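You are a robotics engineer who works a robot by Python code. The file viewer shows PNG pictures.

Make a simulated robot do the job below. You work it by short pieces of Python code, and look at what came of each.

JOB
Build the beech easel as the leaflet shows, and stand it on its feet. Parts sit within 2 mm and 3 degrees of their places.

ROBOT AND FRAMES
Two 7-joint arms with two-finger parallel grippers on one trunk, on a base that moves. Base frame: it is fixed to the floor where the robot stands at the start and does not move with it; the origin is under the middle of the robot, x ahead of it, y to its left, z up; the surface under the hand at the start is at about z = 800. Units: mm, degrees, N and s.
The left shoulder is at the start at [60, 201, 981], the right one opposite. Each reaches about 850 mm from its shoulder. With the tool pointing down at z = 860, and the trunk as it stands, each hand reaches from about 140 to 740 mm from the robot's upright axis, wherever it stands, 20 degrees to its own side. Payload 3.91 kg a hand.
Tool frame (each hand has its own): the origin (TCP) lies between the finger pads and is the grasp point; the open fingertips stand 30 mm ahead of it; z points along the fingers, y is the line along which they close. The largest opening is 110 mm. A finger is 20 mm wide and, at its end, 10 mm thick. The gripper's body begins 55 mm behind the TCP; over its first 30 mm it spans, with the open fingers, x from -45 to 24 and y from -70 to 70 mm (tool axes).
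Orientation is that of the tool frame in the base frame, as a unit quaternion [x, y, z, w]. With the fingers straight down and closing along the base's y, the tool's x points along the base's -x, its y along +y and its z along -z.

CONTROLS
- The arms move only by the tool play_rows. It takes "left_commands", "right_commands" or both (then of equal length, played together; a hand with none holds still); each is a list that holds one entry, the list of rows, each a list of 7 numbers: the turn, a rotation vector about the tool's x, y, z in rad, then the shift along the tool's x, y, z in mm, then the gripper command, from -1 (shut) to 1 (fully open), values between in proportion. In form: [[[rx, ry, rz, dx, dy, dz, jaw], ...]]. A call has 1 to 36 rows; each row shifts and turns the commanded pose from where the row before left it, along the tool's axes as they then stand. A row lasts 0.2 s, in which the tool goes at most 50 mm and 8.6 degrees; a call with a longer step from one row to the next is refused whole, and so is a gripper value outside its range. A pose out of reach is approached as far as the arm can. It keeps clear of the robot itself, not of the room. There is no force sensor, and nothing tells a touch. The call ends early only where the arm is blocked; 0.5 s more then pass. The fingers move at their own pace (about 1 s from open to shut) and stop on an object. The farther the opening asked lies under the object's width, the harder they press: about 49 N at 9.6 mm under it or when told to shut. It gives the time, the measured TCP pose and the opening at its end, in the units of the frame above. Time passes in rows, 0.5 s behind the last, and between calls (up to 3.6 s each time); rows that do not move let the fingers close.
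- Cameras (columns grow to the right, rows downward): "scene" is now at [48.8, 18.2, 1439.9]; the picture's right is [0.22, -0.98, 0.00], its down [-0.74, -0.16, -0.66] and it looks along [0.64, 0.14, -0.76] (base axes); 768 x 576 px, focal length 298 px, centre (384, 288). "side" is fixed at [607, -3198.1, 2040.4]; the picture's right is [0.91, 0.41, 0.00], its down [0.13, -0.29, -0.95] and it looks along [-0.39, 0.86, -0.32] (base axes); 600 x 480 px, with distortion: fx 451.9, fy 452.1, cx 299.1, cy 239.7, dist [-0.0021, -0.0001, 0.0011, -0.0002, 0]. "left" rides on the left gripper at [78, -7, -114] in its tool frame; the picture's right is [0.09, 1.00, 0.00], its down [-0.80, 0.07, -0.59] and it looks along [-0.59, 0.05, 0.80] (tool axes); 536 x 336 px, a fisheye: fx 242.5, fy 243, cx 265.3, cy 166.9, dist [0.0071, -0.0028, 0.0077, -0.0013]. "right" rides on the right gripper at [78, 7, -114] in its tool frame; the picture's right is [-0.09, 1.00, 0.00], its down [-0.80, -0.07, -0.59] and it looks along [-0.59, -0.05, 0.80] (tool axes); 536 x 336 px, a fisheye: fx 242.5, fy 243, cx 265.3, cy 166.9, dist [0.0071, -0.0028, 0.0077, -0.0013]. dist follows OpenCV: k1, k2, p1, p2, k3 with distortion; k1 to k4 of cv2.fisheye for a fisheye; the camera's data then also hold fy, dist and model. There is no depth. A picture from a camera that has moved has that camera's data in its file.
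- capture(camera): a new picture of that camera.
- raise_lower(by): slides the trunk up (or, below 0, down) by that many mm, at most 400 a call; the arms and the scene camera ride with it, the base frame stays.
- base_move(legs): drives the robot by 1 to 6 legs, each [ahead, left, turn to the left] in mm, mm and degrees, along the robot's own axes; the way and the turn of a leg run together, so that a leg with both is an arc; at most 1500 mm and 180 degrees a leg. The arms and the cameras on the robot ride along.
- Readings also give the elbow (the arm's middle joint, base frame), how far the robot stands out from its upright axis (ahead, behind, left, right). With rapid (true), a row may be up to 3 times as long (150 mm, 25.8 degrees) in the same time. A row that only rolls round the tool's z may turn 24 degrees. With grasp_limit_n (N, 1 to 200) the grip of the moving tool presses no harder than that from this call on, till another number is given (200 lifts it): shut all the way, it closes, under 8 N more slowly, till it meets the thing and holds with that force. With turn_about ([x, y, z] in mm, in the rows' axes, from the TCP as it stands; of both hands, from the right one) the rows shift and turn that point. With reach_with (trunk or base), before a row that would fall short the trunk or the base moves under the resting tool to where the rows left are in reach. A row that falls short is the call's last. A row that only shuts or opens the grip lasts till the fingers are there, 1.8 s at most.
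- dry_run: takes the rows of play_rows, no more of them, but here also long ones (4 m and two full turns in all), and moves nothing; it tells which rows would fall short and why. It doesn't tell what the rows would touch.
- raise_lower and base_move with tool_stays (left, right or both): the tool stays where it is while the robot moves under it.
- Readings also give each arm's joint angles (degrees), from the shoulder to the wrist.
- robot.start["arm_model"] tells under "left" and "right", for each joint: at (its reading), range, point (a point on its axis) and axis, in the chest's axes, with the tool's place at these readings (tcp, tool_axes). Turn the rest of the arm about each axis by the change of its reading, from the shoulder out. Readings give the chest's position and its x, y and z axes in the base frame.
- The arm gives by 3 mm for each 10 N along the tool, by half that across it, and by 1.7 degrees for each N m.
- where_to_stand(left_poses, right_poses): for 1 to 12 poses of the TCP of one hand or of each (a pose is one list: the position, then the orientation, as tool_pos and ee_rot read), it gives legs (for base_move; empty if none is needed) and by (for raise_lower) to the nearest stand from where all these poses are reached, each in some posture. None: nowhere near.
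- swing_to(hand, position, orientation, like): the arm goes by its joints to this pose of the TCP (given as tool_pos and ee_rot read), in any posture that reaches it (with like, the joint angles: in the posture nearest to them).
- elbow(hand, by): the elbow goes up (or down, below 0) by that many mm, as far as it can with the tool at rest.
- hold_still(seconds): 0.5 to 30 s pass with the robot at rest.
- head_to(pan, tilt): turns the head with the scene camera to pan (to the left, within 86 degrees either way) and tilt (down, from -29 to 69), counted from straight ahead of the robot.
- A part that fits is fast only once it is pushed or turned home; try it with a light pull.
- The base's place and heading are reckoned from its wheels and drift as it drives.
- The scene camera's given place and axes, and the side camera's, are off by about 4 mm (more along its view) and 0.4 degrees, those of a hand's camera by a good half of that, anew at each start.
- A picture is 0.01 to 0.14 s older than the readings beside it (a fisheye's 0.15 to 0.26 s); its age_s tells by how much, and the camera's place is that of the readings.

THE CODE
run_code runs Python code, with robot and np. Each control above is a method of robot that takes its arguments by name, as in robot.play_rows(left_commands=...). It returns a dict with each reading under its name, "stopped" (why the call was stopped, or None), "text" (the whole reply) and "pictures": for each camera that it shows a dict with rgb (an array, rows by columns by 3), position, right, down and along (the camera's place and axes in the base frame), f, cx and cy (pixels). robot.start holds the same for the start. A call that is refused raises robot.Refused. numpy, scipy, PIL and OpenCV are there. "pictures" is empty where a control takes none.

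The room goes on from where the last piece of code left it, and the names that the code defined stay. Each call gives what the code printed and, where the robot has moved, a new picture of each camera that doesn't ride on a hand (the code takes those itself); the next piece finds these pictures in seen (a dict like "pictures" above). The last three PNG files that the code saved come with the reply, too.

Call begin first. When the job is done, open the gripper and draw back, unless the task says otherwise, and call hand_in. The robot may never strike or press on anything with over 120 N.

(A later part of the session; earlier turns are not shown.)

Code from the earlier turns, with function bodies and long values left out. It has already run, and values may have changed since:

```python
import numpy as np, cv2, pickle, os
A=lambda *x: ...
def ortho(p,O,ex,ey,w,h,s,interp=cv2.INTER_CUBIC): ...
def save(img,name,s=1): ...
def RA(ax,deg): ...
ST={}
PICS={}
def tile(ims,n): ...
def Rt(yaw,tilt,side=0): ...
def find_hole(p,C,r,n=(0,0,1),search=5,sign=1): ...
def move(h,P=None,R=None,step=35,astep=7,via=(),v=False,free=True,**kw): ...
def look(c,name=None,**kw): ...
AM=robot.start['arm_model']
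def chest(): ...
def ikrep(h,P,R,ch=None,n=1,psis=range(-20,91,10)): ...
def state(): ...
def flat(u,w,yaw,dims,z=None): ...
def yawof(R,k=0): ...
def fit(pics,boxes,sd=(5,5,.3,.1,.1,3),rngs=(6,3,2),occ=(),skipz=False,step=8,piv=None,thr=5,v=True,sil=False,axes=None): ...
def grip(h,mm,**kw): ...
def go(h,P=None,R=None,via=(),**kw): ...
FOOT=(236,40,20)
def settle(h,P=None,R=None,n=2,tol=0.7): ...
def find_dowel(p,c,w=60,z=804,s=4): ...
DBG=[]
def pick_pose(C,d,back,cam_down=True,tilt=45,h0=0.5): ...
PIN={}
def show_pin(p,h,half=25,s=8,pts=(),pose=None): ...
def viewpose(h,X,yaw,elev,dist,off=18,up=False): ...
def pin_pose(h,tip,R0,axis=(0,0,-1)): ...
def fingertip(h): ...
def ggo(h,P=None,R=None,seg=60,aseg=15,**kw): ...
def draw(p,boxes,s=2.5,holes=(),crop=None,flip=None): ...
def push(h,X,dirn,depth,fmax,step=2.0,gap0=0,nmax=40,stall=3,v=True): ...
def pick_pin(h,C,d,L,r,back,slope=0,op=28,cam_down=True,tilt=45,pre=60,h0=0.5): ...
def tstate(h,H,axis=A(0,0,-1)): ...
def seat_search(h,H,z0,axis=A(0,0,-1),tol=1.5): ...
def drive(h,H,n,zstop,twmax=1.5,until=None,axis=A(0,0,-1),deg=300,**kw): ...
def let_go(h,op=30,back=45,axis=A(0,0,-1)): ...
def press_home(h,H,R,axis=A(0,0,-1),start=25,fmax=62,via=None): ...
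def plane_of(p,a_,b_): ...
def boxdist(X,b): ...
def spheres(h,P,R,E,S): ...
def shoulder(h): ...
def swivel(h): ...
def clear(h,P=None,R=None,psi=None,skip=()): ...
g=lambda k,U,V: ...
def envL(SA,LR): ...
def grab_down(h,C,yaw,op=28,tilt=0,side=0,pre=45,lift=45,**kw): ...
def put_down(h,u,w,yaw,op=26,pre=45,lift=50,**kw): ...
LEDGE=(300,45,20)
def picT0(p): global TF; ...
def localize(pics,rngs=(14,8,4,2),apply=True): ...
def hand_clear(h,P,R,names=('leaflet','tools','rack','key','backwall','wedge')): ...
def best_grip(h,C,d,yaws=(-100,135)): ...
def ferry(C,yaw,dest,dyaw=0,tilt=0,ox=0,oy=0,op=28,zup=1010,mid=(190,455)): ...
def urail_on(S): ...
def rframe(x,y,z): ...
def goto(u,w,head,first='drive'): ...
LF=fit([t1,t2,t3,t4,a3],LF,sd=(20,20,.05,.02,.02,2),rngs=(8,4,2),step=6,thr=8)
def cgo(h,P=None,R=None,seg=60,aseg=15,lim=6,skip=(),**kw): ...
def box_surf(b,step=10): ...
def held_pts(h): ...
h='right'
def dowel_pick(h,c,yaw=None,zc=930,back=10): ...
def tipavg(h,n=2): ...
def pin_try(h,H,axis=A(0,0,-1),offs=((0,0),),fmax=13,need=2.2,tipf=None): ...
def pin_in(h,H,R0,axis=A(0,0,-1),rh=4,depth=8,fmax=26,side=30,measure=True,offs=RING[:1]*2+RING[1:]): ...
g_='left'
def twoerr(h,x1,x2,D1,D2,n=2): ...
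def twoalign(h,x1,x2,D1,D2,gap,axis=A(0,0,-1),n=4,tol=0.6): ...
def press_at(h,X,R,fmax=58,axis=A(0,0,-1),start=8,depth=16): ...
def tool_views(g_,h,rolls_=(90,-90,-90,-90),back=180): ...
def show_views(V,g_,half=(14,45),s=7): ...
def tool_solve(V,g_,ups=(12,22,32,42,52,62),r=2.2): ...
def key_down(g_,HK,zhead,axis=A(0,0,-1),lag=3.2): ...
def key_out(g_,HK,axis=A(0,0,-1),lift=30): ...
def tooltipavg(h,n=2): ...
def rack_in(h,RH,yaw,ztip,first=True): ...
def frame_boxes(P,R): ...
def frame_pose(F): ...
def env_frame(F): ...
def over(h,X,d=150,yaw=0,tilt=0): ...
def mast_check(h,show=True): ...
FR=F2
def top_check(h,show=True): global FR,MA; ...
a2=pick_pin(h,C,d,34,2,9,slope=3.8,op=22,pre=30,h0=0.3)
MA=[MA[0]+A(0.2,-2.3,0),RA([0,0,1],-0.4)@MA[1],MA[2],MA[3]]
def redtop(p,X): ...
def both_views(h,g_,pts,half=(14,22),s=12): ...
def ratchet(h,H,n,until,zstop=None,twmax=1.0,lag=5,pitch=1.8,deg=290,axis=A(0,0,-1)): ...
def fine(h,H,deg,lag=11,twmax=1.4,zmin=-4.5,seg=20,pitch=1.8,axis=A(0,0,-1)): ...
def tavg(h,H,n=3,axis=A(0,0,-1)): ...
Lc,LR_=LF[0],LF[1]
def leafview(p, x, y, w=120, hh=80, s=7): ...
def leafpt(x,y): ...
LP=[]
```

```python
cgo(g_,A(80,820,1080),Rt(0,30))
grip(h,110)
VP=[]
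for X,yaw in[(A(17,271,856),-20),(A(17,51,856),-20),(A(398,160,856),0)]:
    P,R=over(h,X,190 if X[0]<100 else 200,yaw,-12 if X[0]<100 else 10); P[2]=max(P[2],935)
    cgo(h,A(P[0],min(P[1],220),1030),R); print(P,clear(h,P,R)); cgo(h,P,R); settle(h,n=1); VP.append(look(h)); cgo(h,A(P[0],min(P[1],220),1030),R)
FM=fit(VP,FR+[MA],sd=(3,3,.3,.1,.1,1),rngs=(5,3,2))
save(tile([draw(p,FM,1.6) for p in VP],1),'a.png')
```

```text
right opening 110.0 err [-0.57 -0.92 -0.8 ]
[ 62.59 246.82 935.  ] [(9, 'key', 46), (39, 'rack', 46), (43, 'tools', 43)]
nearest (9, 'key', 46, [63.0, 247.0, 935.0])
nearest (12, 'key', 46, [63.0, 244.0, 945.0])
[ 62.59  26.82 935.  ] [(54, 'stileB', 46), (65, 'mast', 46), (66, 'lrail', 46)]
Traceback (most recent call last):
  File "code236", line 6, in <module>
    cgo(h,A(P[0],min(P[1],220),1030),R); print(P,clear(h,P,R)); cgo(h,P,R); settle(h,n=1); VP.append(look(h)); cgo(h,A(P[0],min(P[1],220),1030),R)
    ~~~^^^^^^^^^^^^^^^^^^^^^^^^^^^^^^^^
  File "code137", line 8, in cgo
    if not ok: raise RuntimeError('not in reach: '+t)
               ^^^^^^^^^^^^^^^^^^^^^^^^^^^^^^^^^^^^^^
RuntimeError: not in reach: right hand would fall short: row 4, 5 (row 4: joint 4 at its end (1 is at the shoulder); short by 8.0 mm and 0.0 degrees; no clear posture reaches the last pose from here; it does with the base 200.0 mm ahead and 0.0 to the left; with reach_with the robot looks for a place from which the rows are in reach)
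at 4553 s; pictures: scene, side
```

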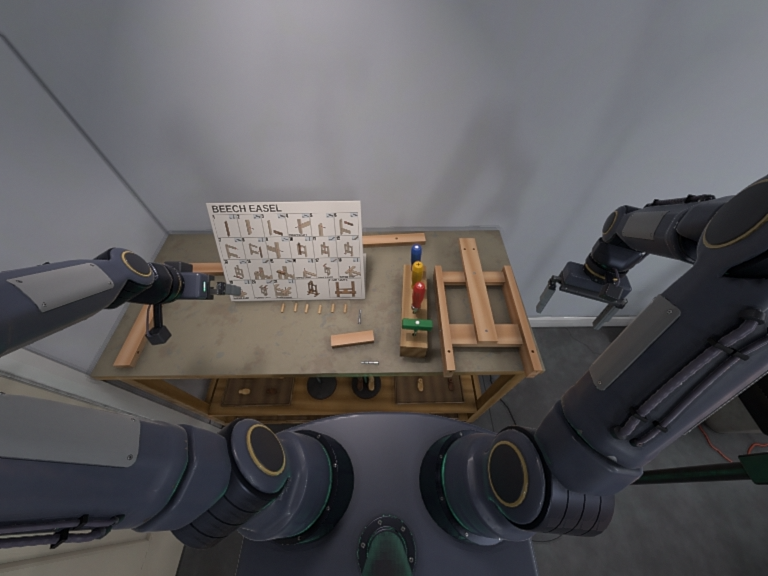

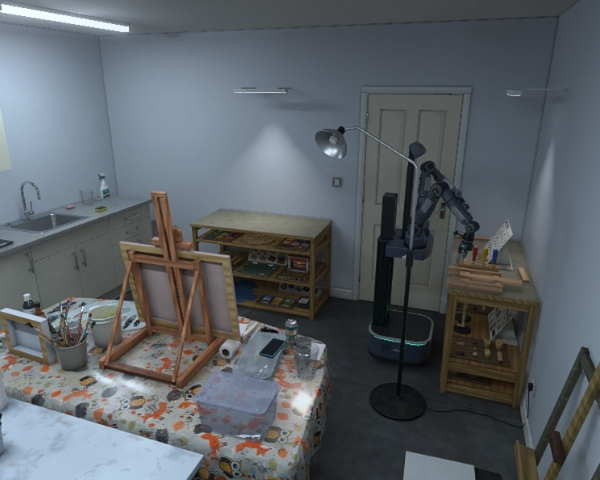

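```python
P,R=viewpose(h,A(398,160,856),0,65,200,off=0); print(P)
cgo(h,A(250,150,1000),Rt(0,25)); cgo(h,P,R); settle(h,n=1); VP.append(look(h))
FM=fit(VP,FR+[MA],sd=(3,3,.3,.1,.1,1),rngs=(5,3,2))
Pf,Rf=frame_pose(FM); print(Pf,yawof(Rf))
HS=[]
for p,X in[(VP[0],A(17.4,271,856)),(VP[1],A(17.4,51,856)),(VP[2],A(398,175,856)),(VP[2],A(398,145,856))]:
    r=find_hole(p,X,4,search=5); print(r); HS.append(r[0])
save(tile([draw(p,FM,1.6,holes=HS) for p in VP],1),'a.png')
```

```text
[430.89 152.87 966.39]
fit d [ 0.22  0.15  0.1  -0.04  0.08 -0.15] n 349 med px 0.29 sd [0.07 0.05 0.1  0.05 0.04 0.02] -> P [157.6  271.04 827.81] yaw -0.10
[157.41 161.05 827.72] -0.10085553606657668
(array([ 13.51, 267.45, 856.  ]), 4.128765325791539, np.float32(0.025796428))
(array([ 17.45,  52.9 , 856.  ]), 4.097968631049183, np.float32(0.0870961))
(array([397.81, 174.78, 856.  ]), 3.432130120693165, np.float32(0.80819154))
(array([397.71, 144.82, 856.  ]), 3.454650512770323, np.float32(0.8052583))
at 4562 s; pictures: scene, side, a.png
```

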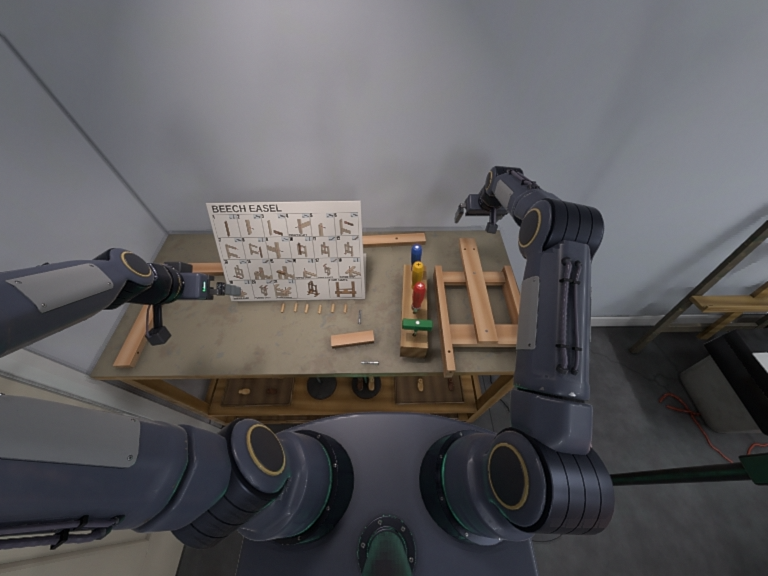

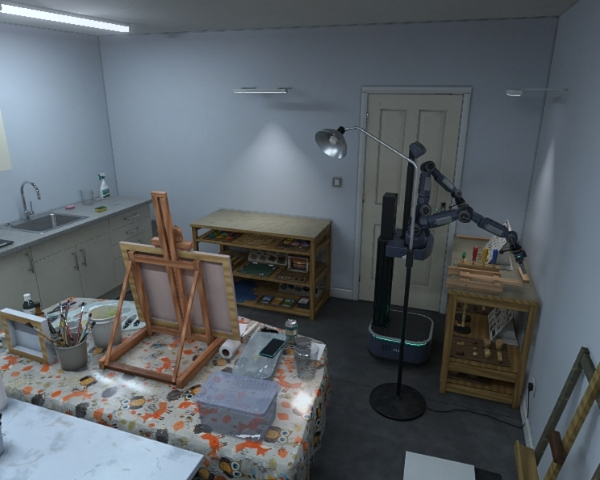

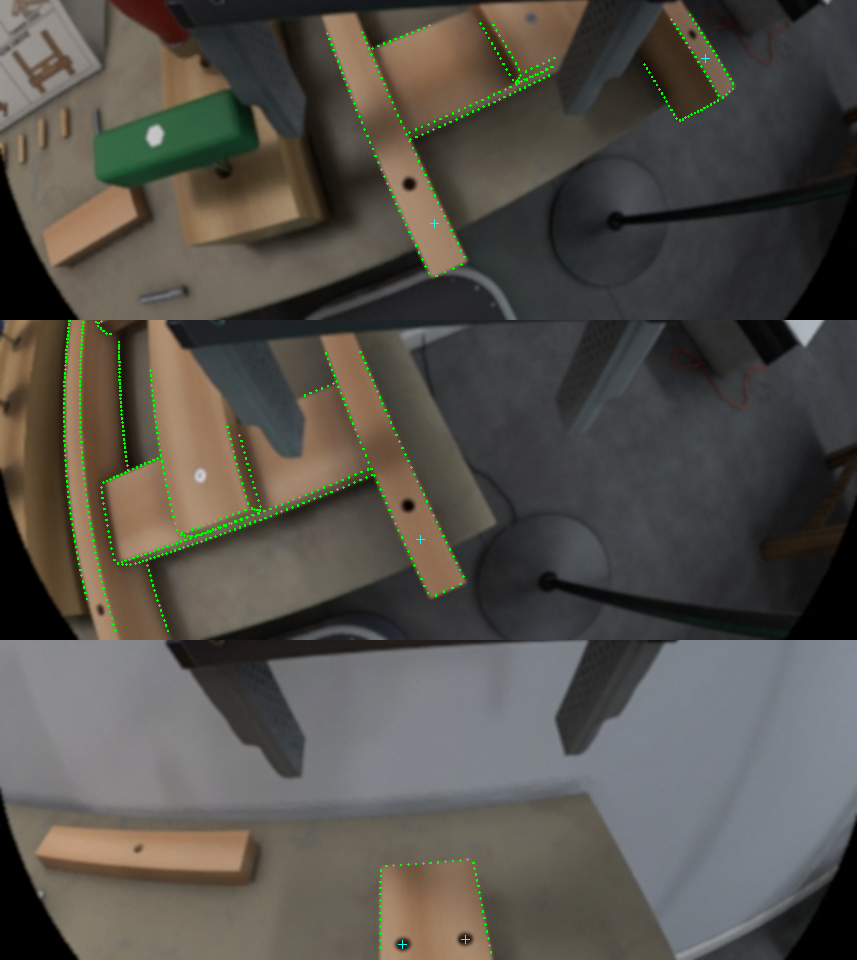

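```python
for p,X in[(VP[0],A(35,271,856)),(VP[1],A(35,51,856))]:
    r=find_hole(p,X,4,search=6); print(r, Rf.T@(r[0]-Pf))
HA=find_hole(VP[0],A(35,271,856),4,search=6)[0]; HB=find_hole(VP[1],A(35,51,856),4,search=6)[0]
HM1,HM2=HS[2],HS[3]; print(Rf.T@(HM1-Pf),Rf.T@(HM2-Pf))
FR=FM[:4]; MA=FM[4]; env_frame(FM)
cgo(h,A(250,170,1080),Rt(0,25)); cgo(h,A(130,300,1100),Rt(0,25)); cgo(h,A(150,520,1080),Rt(0,35))
a,a2=dowel_pick(h,(200,560)); save(tile([DBG[-1],show_pin(a2,h)],2),'a.png'); state()
```

```text
(array([ 38.  , 270.94, 856.  ]), 3.350560400539015, np.float32(0.8385769)) [-119.62  109.7    28.12]
(array([ 36.75,  51.38, 856.  ]), 3.1816159754806326, np.float32(0.818848)) [-120.49 -109.86   28.29]
[240.36  14.18  28.43] [240.31 -15.78  28.45]
right cmd [385.66 157.15 994.79] err [3.09 1.1  1.31] [-0.02  0.15  0.02] open 110.0
right opening 40.1 err [-0.86  0.23 -0.6 ]
dowel [201.32 560.84 804.  ] yaw -0.4 L 33.3 W 8.0
Traceback (most recent call last):
  File "code238", line 7, in <module>
    a,a2=dowel_pick(h,(200,560)); save(tile([DBG[-1],show_pin(a2,h)],2),'a.png'); state()
         ~~~~~~~~~~^^^^^^^^^^^^^
  File "code138", line 7, in dowel_pick
    if abs(L-30)>3: raise RuntimeError('dowel not seen well')
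                    ^^^^^^^^^^^^^^^^^^^^^^^^^^^^^^^^^^^^^^^^^
RuntimeError: dowel not seen well
at 4579 s; pictures: scene, side
```

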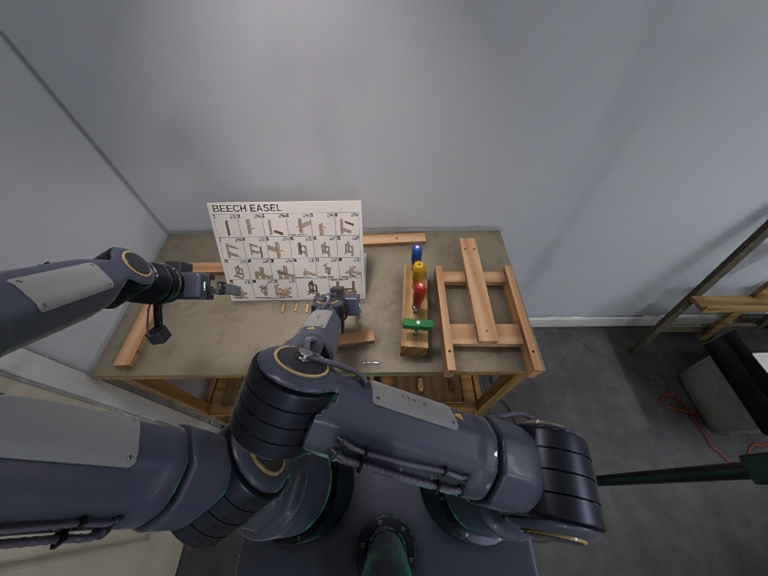

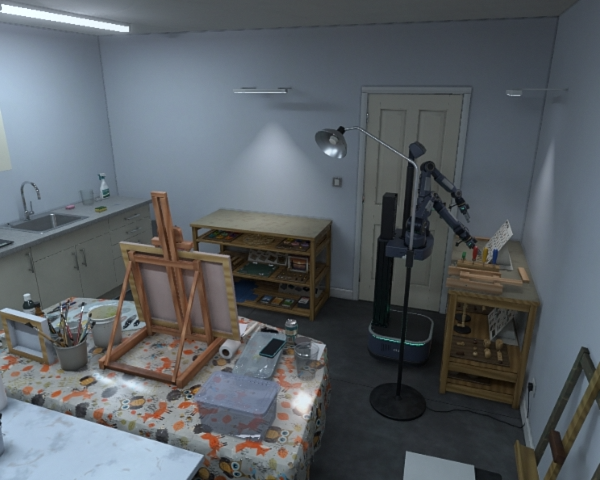

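```python
a=look(h); C,d,L=find_dowel(a,(201,561),w=56); im0=DBG[-1]
P,R=pick_pose(C,d,10); print(clear(h,P,R))
a2=pick_pin(h,C,d,30,4,10,pre=40); save(tile([im0,show_pin(a2,h)],2),'a.png'); state()
```

```text
dowel [201.39 560.85 804.  ] yaw -0.4 L 33.4 W 8.1
[(26, 'clampP', 38), (28, 'leaflet', 46), (87, 'key', 21)]
right opening 28.0 err [ 0.12 -0.48  1.02]
down [-0.43  1.3   1.03]
right opening 12.0 err [-0.57  1.15  2.42]
right opening 6.3 err [-0.19  0.92  2.22]
[array([ 0.52,  0.  , 35.04]), array([-0.71,  0.  ,  0.71]), 30, 4]
opening 6.3
left [  80.49  820.95 1079.7 ] z [ 0.5  -0.   -0.87] x [-0.87 -0.   -0.5 ] op 110.1 q [ 31.8   0.5   2.2 121.8  -1.6  22.3 -33.7] el [-248.82  753.56 1464.6 ]
right [177.95 561.78 853.8 ] z [ 0.71 -0.01 -0.71] x [-0.71  0.   -0.71] op 6.3 q [ -46.9   80.    -6.1   90.5 -107.5   39.7  143.1] el [ -26.   444.  1282.5]
robot [-316.41  436.15    0.18] chest z 1143.5999999999997 t 4590.6
at 4591 s; pictures: scene, side, a.png
```

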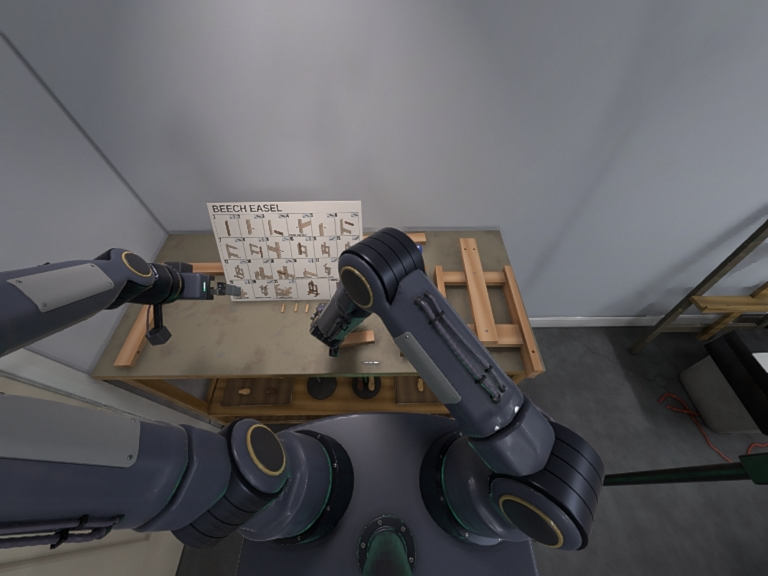

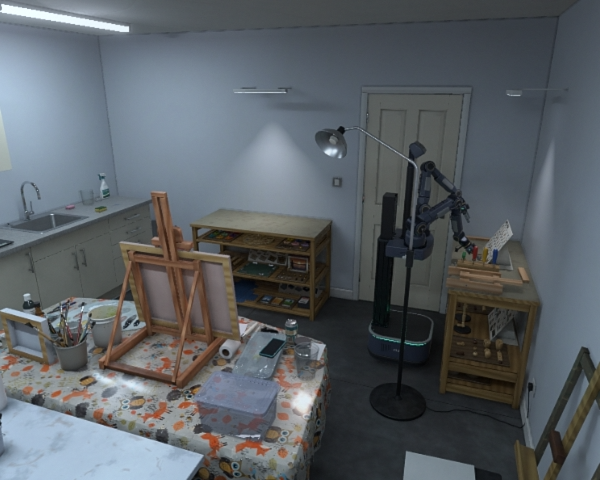

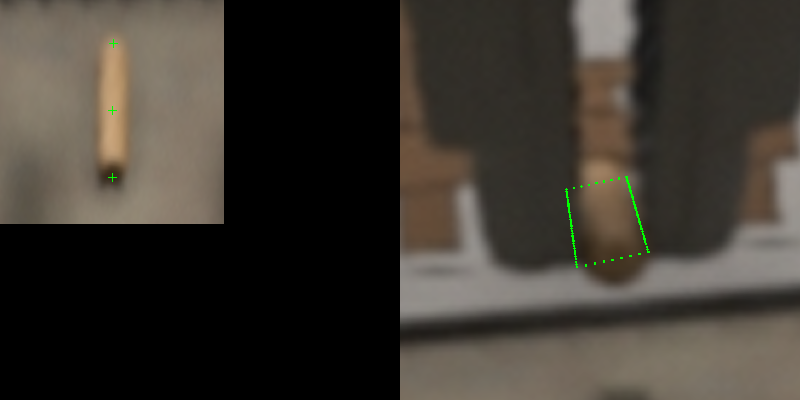

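```python
cgo(h,A(160,540,940),Rt(0,45)); cgo(h,A(150,520,1070),Rt(0,35)); cgo(h,A(130,290,1090),Rt(-30,0),seg=80); cgo(h,A(50,230,980),Rt(-70,-45),seg=80); state()
P,R=pin_pose(h,HA+A(0,0,10),Rt(-70,-45)); print(clear(h,P,R))
HA=Pf+Rf@A(-120,110,28.2); HB=Pf+Rf@A(-120,-110,28.2); print(HA,HB)
H=pin_in(h,HA,Rt(-70,-45),depth=9,fmax=26)
```

```text
right cmd [ 50. 230. 980.] err [ 2.69 -0.23 -2.7 ] [-0.04 -0.21  0.08] open 6.3
left [  79.44  820.23 1080.2 ] z [ 0.5  -0.   -0.87] x [-0.87 -0.   -0.5 ] op 110.1 q [ 31.9   0.5   2.1 121.7  -1.5  22.4 -33.9] el [-249.94  752.04 1460.3 ]
right [ 52.69 229.77 977.3 ] z [-0.24  0.66 -0.71] x [-0.25  0.66  0.71] op 6.3 q [ 28.8  35.    9.7 108.   12.2  59.4  44.4] el [ -86.16   52.42 1370.6 ]
robot [-316.41  436.15    0.18] chest z 1141.7999999999997 t 4602.4
[(25, 'stileA', 46), (46, 'lrail', 46), (51, 'key', 46)]
[ 37.62 271.23 856.08] [ 37.23  51.23 855.91]
hole [ 38.7  270.61 856.08] d [ 1.08 -0.63  0.  ] r 3.4 q 0.81
push 4.8:2N 1.2:0N 0.7:0N -1.0:0N -3.3:0N | lat [0.74 1.25 0.  ] rot [ 0.03 -0.24  0.29]
push -5.3:4N -5.5:11N -6.0:17N -7.9:18N -8.5:23N -10.3:24N | lat [0.04 0.73 0.  ] rot [-0.16 -0.09 -0.08]
at 4627 s; pictures: scene, side, pin.png
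```

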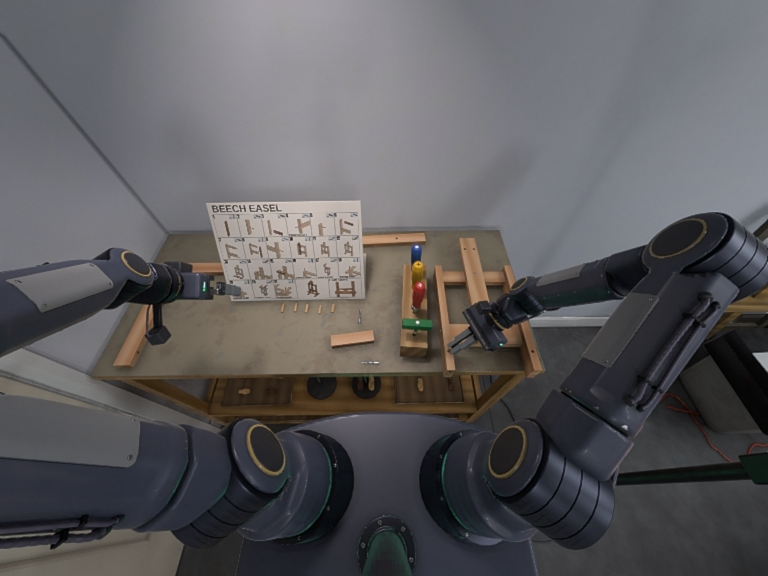

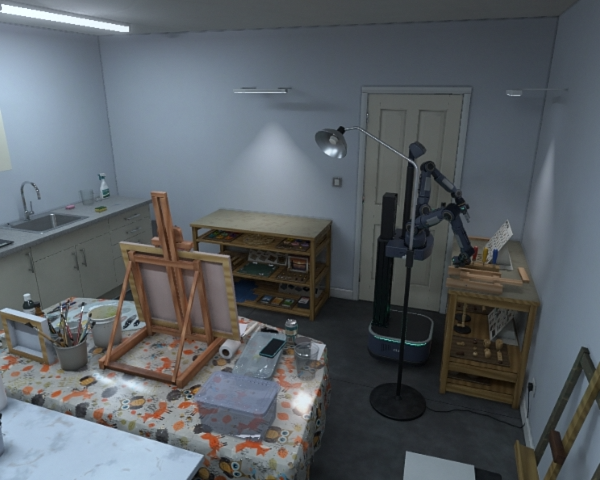

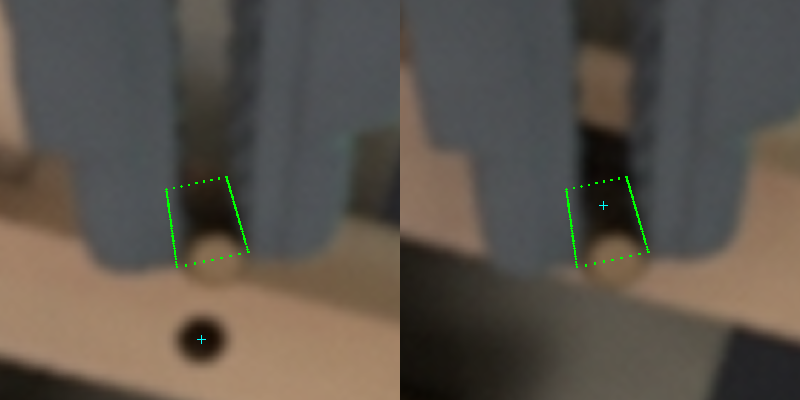

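```python
let_go(h); cgo(h,A(40,245,945),Rt(-40,0))
print(press_home(h,H,Rt(-40,0),start=25,fmax=62))
```

```text
right opening 30.1 err [-1.08 -0.03  0.91]
right opening 0.0 err [0.8  1.31 1.  ]
STOPPED stopped in row 1 (right hand): the arm was blocked; the commanded pose is now the measured one ['stopped in row 1 (right hand): the arm was blocked; the commanded pose is now the measured one']
push 23.4:3N 20.7:2N 20.6:10N 20.5:18N 19.1:22N 18.4:27N 16.3:29N 15.3:34N 13.6:37N 13.3:44N 13.2:52N 13.2:60N 14.2:72N | lat [2.65 0.42 0.  ] rot [-0.15 -0.56 -0.05]
14.17885798718828
at 4650 s; pictures: scene, side
```

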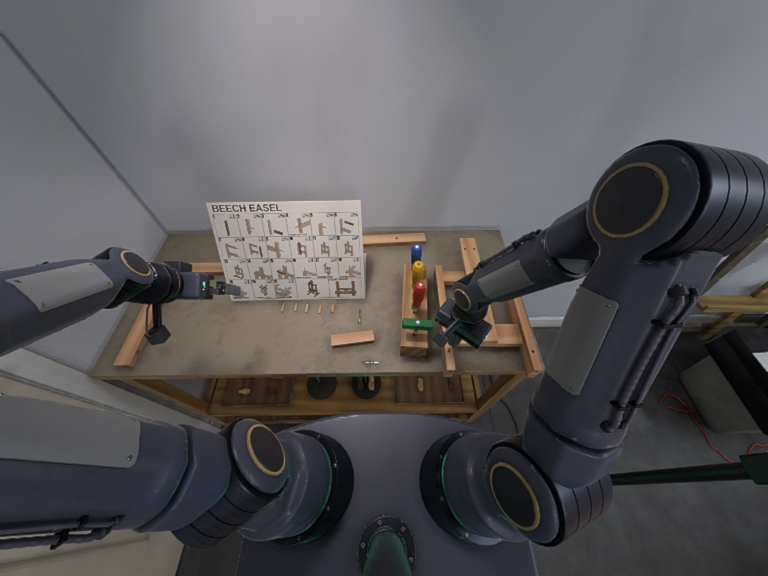

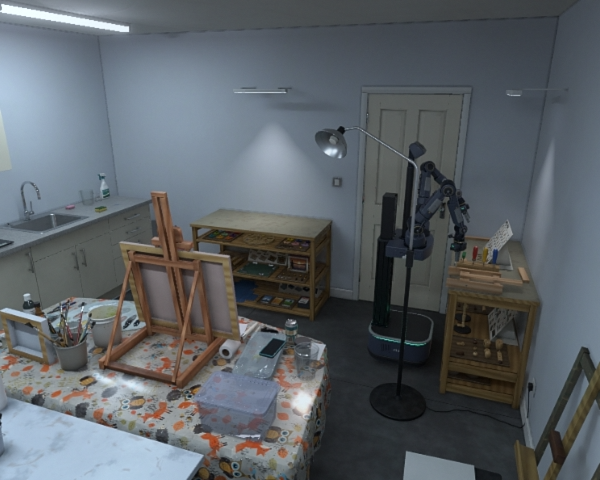

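```python
src=r'''
def dowel_pick(h,c,yaw=None,zc=930,back=10):
    R=Rt(0 if yaw is None else yaw,45); P,_=pick_pose(A(c[0],c[1],804),RA([0,0,1],0 if yaw is None else yaw)@A(1,0,0),back)
    grip(h,40); cgo(h,P+A(-10,0,zc-P[2]+70),R,seg=80); cgo(h,P+A(0,0,70),R,seg=80); settle(h,n=1); a=look(h)
    C,d,L=find_dowel(a,c,w=56); 
    if abs(L-32)>3.5: raise RuntimeError('dowel not seen well')
    if yaw is not None: d=RA([0,0,1],yaw)@A(1,0,0)
    P,R=pick_pose(C,d,back); print('clear',clear(h,P,R)[:2])
    a2=pick_pin(h,C,d,30,4,back,pre=40); return a,a2
def press_home(h,H,R,axis=A(0,0,-1),start=25,fmax=50,via=None):
    axis=A(axis); grip(h,0); P=H-axis*(30+start)
    go(h,P-axis*20,R); go(h,P,R,step=10); settle(h,n=1); t=fingertip(h); g=-(t-H)@axis
    got,F=push(h,t,axis,30,fmax,step=2.5,gap0=g); move(h,P-axis*25,R,free=False,step=15); return g-got
'''
open('h27.py','w').write(src); exec(compile(src,'h27.py','exec'))
cgo(h,A(50,235,1060),Rt(-30,0)); cgo(h,A(130,300,1100),Rt(0,20)); cgo(h,A(150,540,1080),Rt(0,35),seg=80)
a,a2=dowel_pick(h,(200,600)); save(tile([DBG[-1],show_pin(a2,h)],2),'a.png'); state()
```

```text
right opening 40.0 err [ 0.87 -0.85  1.3 ]
dowel [203.13 599.98 804.  ] yaw -0.1 L 32.8 W 8.3
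clear [(24, 'clampP', 38), (26, 'leaflet', 46)]
right opening 28.0 err [ 0.19 -0.97 -0.28]
down [-0.28  0.25 -0.55]
right opening 11.7 err [ 0.23 -0.32 -0.88]
right opening 6.1 err [-0.82  0.46 -0.78]
[array([-0.4 ,  0.  , 33.95]), array([-0.71,  0.  ,  0.71]), 30, 4]
opening 6.1
left [  79.13  821.56 1080.9 ] z [ 0.5  -0.   -0.87] x [-0.87 -0.   -0.5 ] op 110.1 q [ 31.8   0.6   2.2 121.8  -1.6  22.2 -33.7] el [-250.79  756.62 1459.6 ]
right [178.74 598.72 851.8 ] z [ 0.71 -0.   -0.71] x [-0.71 -0.   -0.71] op 6.1 q [-61.7  86.2 -21.9  83.1 -86.1  26.  137.3] el [ -95.94  508.55 1264.6 ]
robot [-316.41  436.15    0.18] chest z 1144.2999999999997 t 4674.1
at 4674 s; pictures: scene, side, a.png
```

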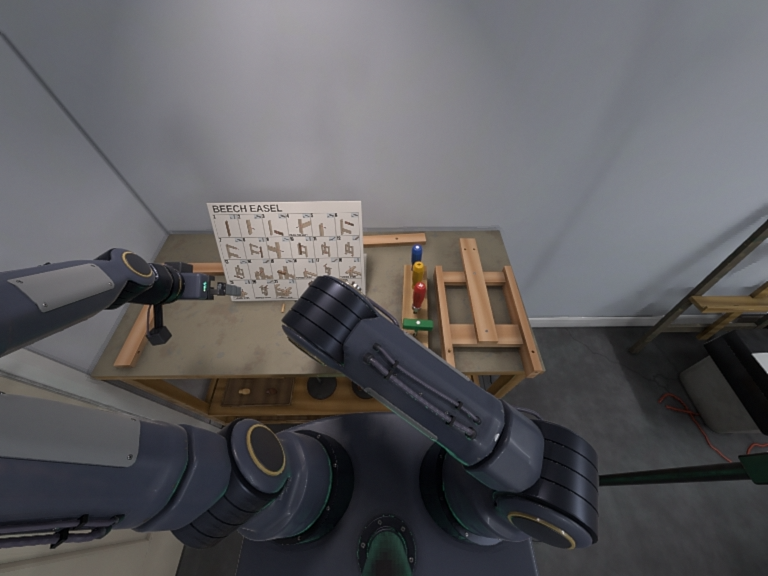

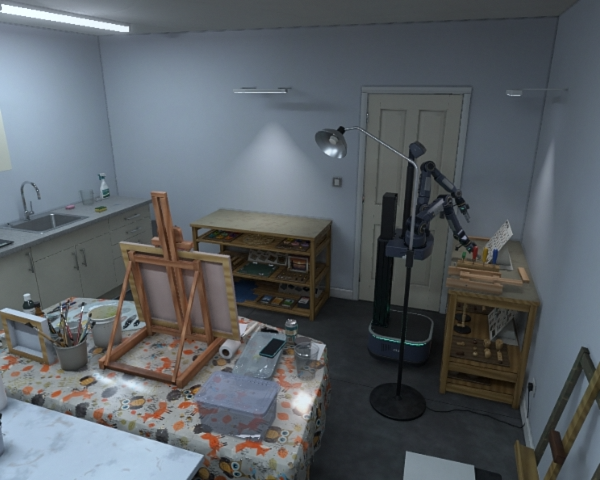

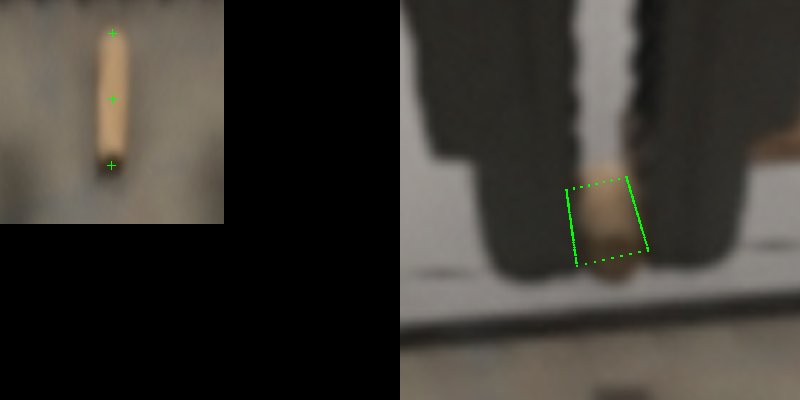

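```python
cgo(h,A(160,570,940),Rt(0,45)); cgo(h,A(150,520,1070),Rt(0,35)); cgo(h,A(130,290,1090),Rt(-30,0),seg=80); cgo(h,A(70,180,1000),Rt(-70,-30),seg=80); print(ST['right_elbow'],swivel(h))
cgo(h,A(40,60,940),Rt(-100,-45),seg=50); print(ST['right_elbow'],swivel(h),clear(h))
H2=pin_in(h,HB,Rt(-100,-45),depth=9,fmax=26); print(ST['right_elbow'],clear(h))
```

```text
[-101.55   96.91 1409.6 ] 15.053015219051657
[-107.92   15.25 1351.4 ] 7.126674293696971 [(60, 'stileB', 46), (77, 'lrail', 46), (81, 'mast', 46)]
hole [ 37.16  52.58 855.91] d [-0.07  1.34  0.  ] r 3.3 q 0.80
push 1.5:0N 0.3:0N -1.1:0N -2.7:0N -2.6:5N -4.5:3N | lat [ 0.15 -0.45  0.  ] rot [ 0.07 -0.22 -0.01]
push -4.1:8N -6.4:7N -6.2:16N -8.7:14N -8.7:22N -10.4:23N | lat [ 0.78 -0.68  0.  ] rot [-0.24 -0.26  0.21]
[ -94.97  -13.8  1311.9 ] [(4, 'stileB', 42), (33, 'lrail', 46), (86, 'mast', 46)]
at 4711 s; pictures: scene, side, pin.png
```

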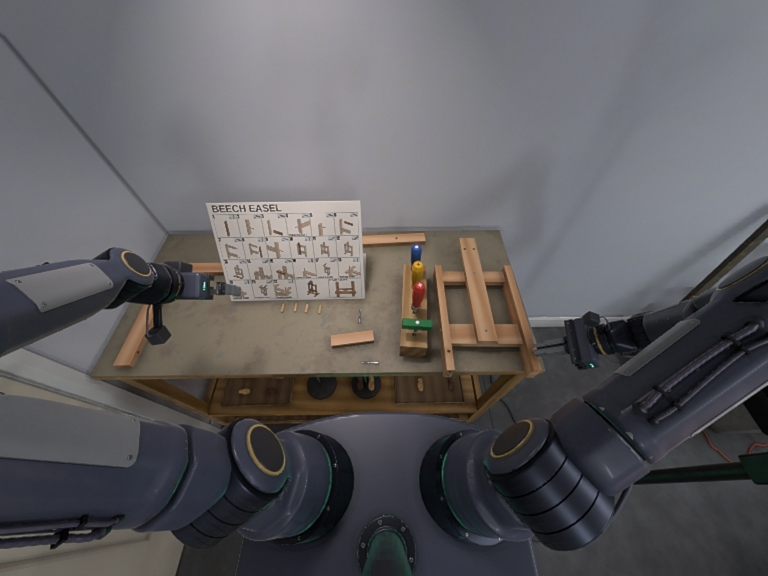

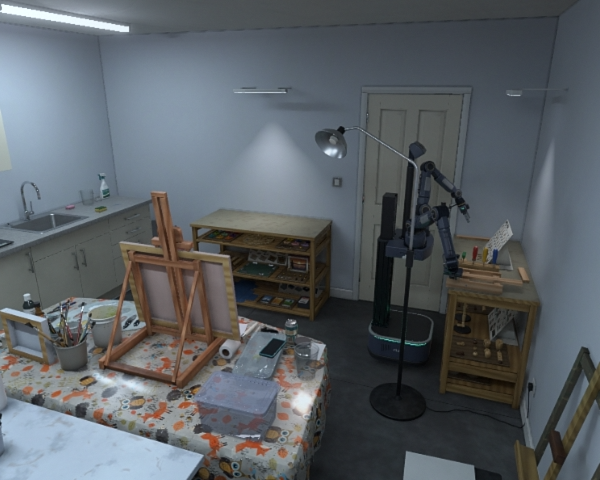

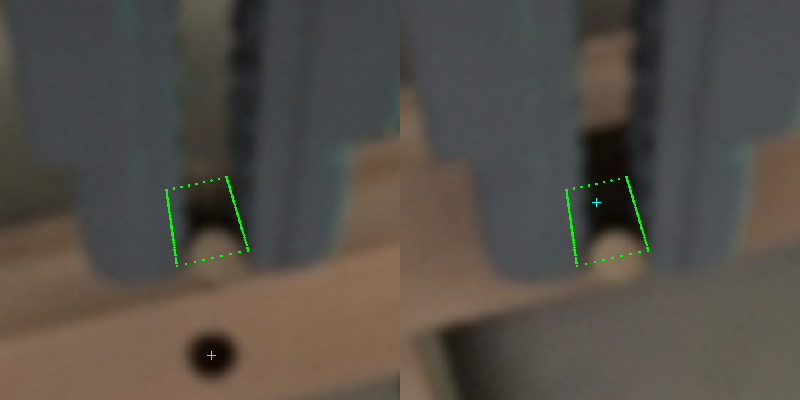

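```python
let_go(h); cgo(h,A(38,45,945),Rt(-50,0))
print(press_home(h,H2,Rt(-50,0),start=25,fmax=50))
grip(h,90)
ims=[]
for X in(HB,HA):
    P,R=viewpose(h,X+A(0,0,7),75 if X is HA else 0,30,190,off=10); print(P,clear(h,P,R),ikrep(h,P,R))
```

```text
right opening 30.1 err [-1.59  1.13 -0.23]
right opening 0.2 err [0.1  0.84 1.4 ]
push 22.2:1N 18.8:0N 18.7:6N 18.7:15N 19.0:24N 17.4:27N 17.7:36N 15.3:37N 13.7:40N 14.0:49N 13.9:57N | lat [0.22 0.06 0.  ] rot [ 0.24 -0.35 -0.02]
13.944988134029018
right opening 90.1 err [ 0.13 -0.76  0.19]
[  9.05  44.11 943.3 ] [(72, 'stileB', 46), (82, 'mast', 46), (91, 'lrail', 46)] r m13 psi-20 [ 17  39 -52 139 -60 -68   8] el[ -53   86 1369]
[ 37.21 242.17 943.47] [(64, 'stileA', 46), (70, 'key', 42), (82, 'lrail', 42)] r m26 psi-20 [ -11   49  -53  126 -101  -71    6] el[  -3  204 1366]
at 4736 s; pictures: scene, side
```

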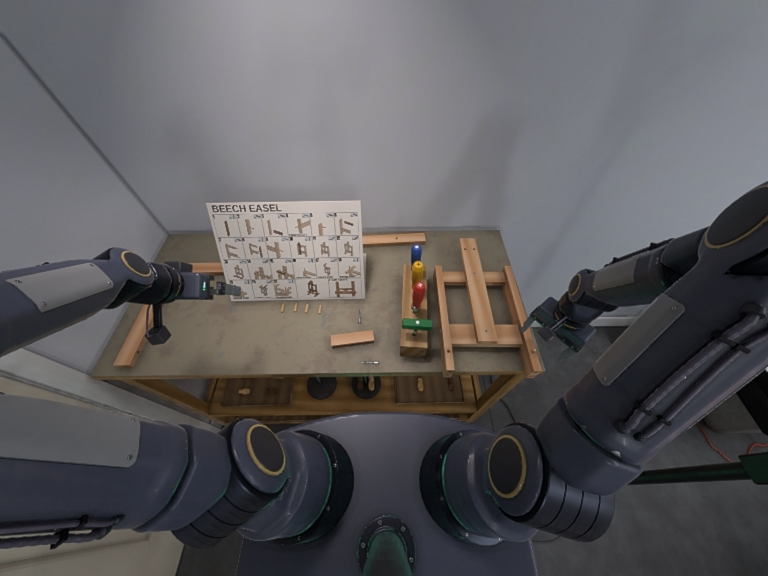

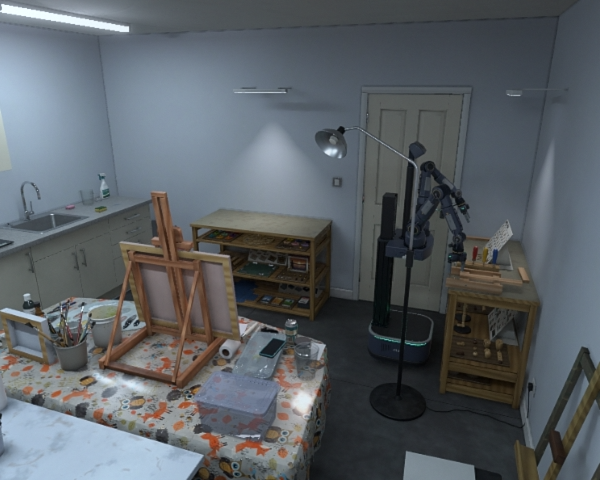

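```python
cgo(h,A(50,120,1000),Rt(-20,0)); cgo(h,A(60,220,1090),Rt(0,10))
cgo(g_,A(60,660,1090),Rt(0,10)); state()
C,Rc=chest()
for wr in(640,700,760,820):
    ch=(C+A(0,wr-436,0),Rc)
    print(wr)
    for P,R in[(A(115,1160,832),Rt(0,0)),(A(225,1160,832),Rt(0,0)),(A(351,1087,832),Rt(90,0)),(A(351,1087,832),Rt(-90,0)),(A(351,1060,832),Rt(90,15))]:
        print('   ',ikrep('left',P,R,ch,psis=range(-10,41,10)))
```

```text
left [  59.39  659.78 1088.7 ] z [ 0.17  0.   -0.99] x [-0.99 -0.   -0.17] op 110.1 q [ 11.8   5.7  19.2 121.9 -31.   49.2  25.5] el [-221.62  760.53 1461.4 ]
right [  60.31  217.76 1089.6 ] z [ 0.17 -0.   -0.98] x [-0.98 -0.   -0.17] op 90.1 q [-12.7   5.8  -5.9 121.8 -27.7  47.7  23.2] el [-222.63  125.71 1462.6 ]
robot [-316.41  436.15    0.18] chest z 1142.8999999999999 t 4744.9
640
    l m67 psi20 [ 46  51   6  80 -32  40 -20] el[ -72 1092 1277]
    l m50 psi-10 [ 23  67 -29  52  12  53 -39] el[  32 1002 1224]
    left none
    left none
    l m20 psi-10 [ 13  85 -29  22  -5  65  79] el[  74  920 1145]
700
    l m63 psi-10 [ 15  54 -33  89  19  31 -49] el[  10 1038 1304]
    l m57 psi20 [ 32  61   3  63 -26  49 -14] el[  -2 1103 1243]
    l m16 psi-10 [ 15  86 -29  18  10  71  71] el[  71  992 1136]
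    l m16 psi-10 [  15   86  -29   18   10   71 -109] el[  71  992 1137]
    l m30 psi-10 [  5  83 -30  32  -6  61  85] el[  80  944 1170]
760
    l m55 psi-10 [  7  54 -35  97  22  26 -46] el[  18 1060 1316]
    l m58 psi20 [ 26  60   2  71 -29  44  -5] el[   8 1140 1260]
    l m28 psi-10 [  7  83 -30  30  11  65  75] el[  78 1016 1170]
    l m28 psi-10 [   7   83  -30   30   11   65 -105] el[  78 1015 1170]
    l m34 psi-10 [ -1  83 -30  36  -6  60  91] el[  81  969 1182]
820
    l m50 psi-10 [ -2  56 -35 102  26  23 -42] el[  25 1079 1325]
    l m59 psi20 [ 20  59   1  77 -30  41   3] el[  20 1172 1271]
    l m34 psi-10 [  1  82 -30  36  11  62  80] el[  80 1040 1185]
    l m34 psi-10 [   1   82  -30   36   11   62 -100] el[  80 1040 1185]
    l m35 psi10 [ -1  83 -10  37 -28  63 103] el[  81 1031 1184]
at 4745 s; pictures: scene, side
```

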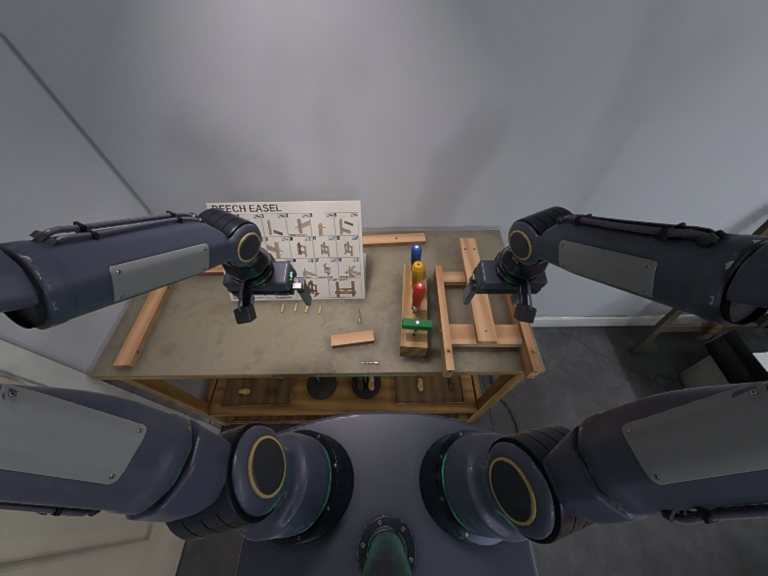

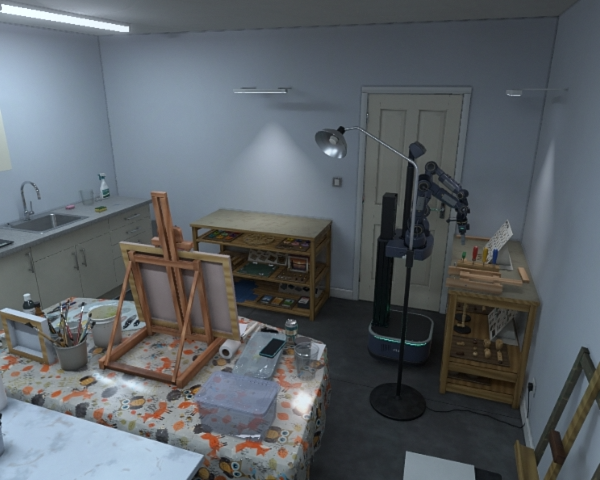

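```python
goto(-316,770,0); state()
a=look('left'); b=look('right'); bb=localize([a,b])
save(tile([draw(a,[LF],1.6),draw(b,[LF],1.6)],1),'a.png'); state()
```

```text
base [-312.51  785.25   -0.32] None [410.0, 287.0, 391.0, 376.0]
left [  62.62 1006.53 1089.8 ] z [ 0.17 -0.   -0.99] x [-0.99 -0.   -0.17] op 110.1 q [ 12.    5.6  19.1 121.9 -30.8  49.   25.1] el [-221.46 1106.5  1456.9 ]
right [  62.51  565.58 1089.2 ] z [ 0.18  0.   -0.98] x [-0.98  0.   -0.18] op 90.1 q [-12.7   5.8  -5.9 121.8 -27.7  47.7  23.2] el [-223.03  474.93 1459.9 ]
robot [-312.51  785.25   -0.32] chest z 1142.6999999999998 t 4747.7
fit d [ 0.41  9.96  0.17 -0.01 -0.01  0.01] n 266 med px 0.21 sd [0.12 0.11 0.09 0.02 0.02 0.04] -> P [307.16 723.15 935.76] yaw -88.99
left [  62.24  996.49 1089.8 ] z [ 0.17 -0.   -0.99] x [-0.99 -0.   -0.17] op 110.1 q [ 12.    5.6  19.1 121.9 -30.8  49.   25.1] el [-221.82 1096.6  1456.9 ]
right [  61.97  555.46 1089.2 ] z [ 0.18  0.   -0.98] x [-0.98  0.   -0.18] op 90.1 q [-12.7   5.8  -5.9 121.8 -27.7  47.7  23.2] el [-223.46  465.03 1459.9 ]
robot [-312.83  775.15   -0.33] chest z 1142.6999999999998 t 4748.7
at 4749 s; pictures: scene, side, a.png
```

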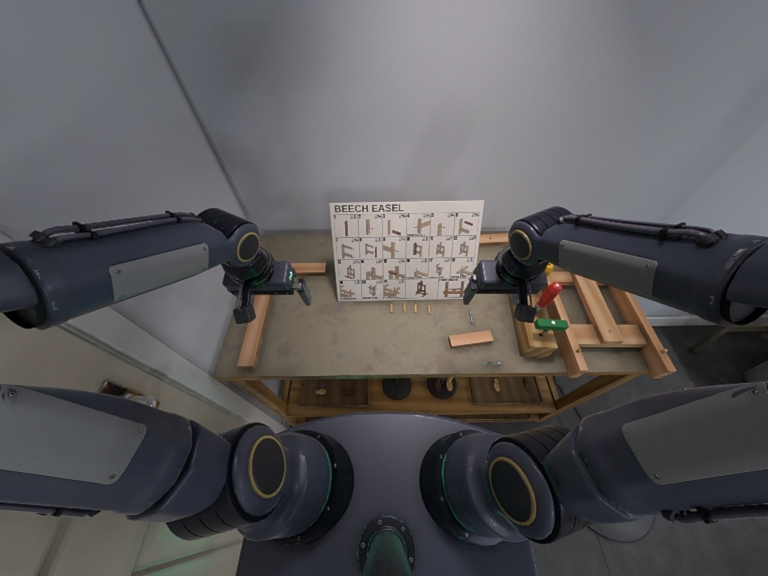

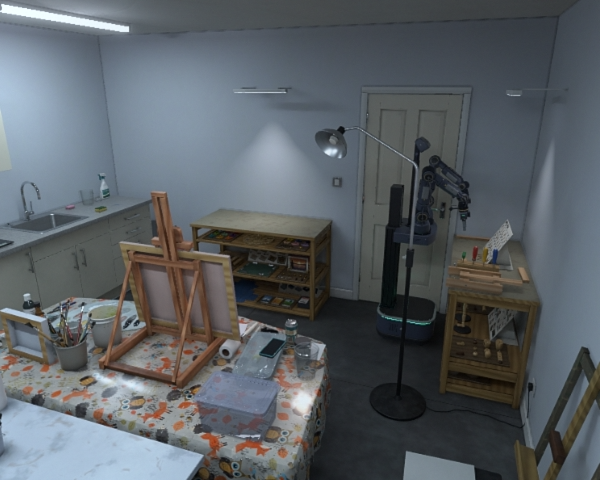

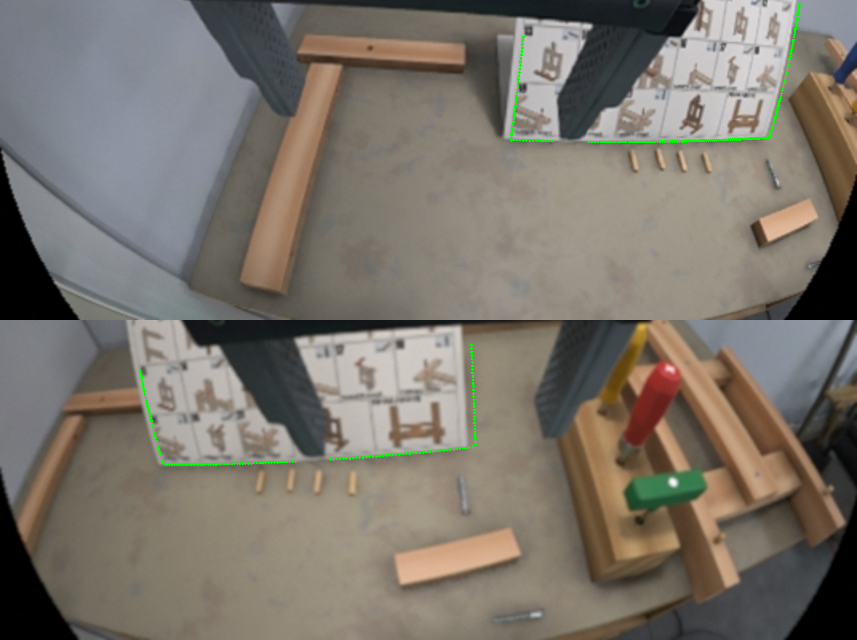

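```python
L_='left'; R_='right'
a=look(L_); b=look(R_); localize([a,b],rngs=(4,2))
PP=[]
ggo(L_,A(120,1040,980),Rt(50,30)); PP.append(look(L_)); print(ST['left_elbow'])
ggo(L_,A(280,1080,960),Rt(10,20)); PP.append(look(L_)); print(ST['left_elbow'])
F1=fit(PP,flat(351,1087,90,FOOT),sd=(8,8,.2,.1,.1,4),rngs=(10,5,3,2),skipz=True)
LG=fit(PP,flat(170,1160,0,LEDGE),sd=(8,8,.2,.1,.1,4),rngs=(10,5,3,2),skipz=True)
save(tile([draw(p,[F1,LG],2) for p in PP],1),'a.png')
```

```text
fit d [ 0.04  0.06  0.14 -0.01 -0.01 -0.  ] n 266 med px 0.20 sd [0.11 0.11 0.08 0.02 0.02 0.04] -> P [306.79 713.25 935.73] yaw -89.00
[ -81.12 1067.94 1419.6 ]
[ -33.44 1144.16 1339.5 ]
fit d [ 0.51  5.62 -0.21 -0.01 -0.08  0.75] n 124 med px 0.09 sd [0.18 0.23 0.17 0.09 0.1  0.11] -> P [ 351.51 1092.62  809.79] yaw 90.75
fit d [-5.59 -3.37 -0.1  -0.06 -0.    1.26] n 119 med px 0.07 sd [0.2  0.17 0.18 0.1  0.09 0.09] -> P [ 164.41 1156.63  809.9 ] yaw 1.26
at 4758 s; pictures: scene, side, a.png
```

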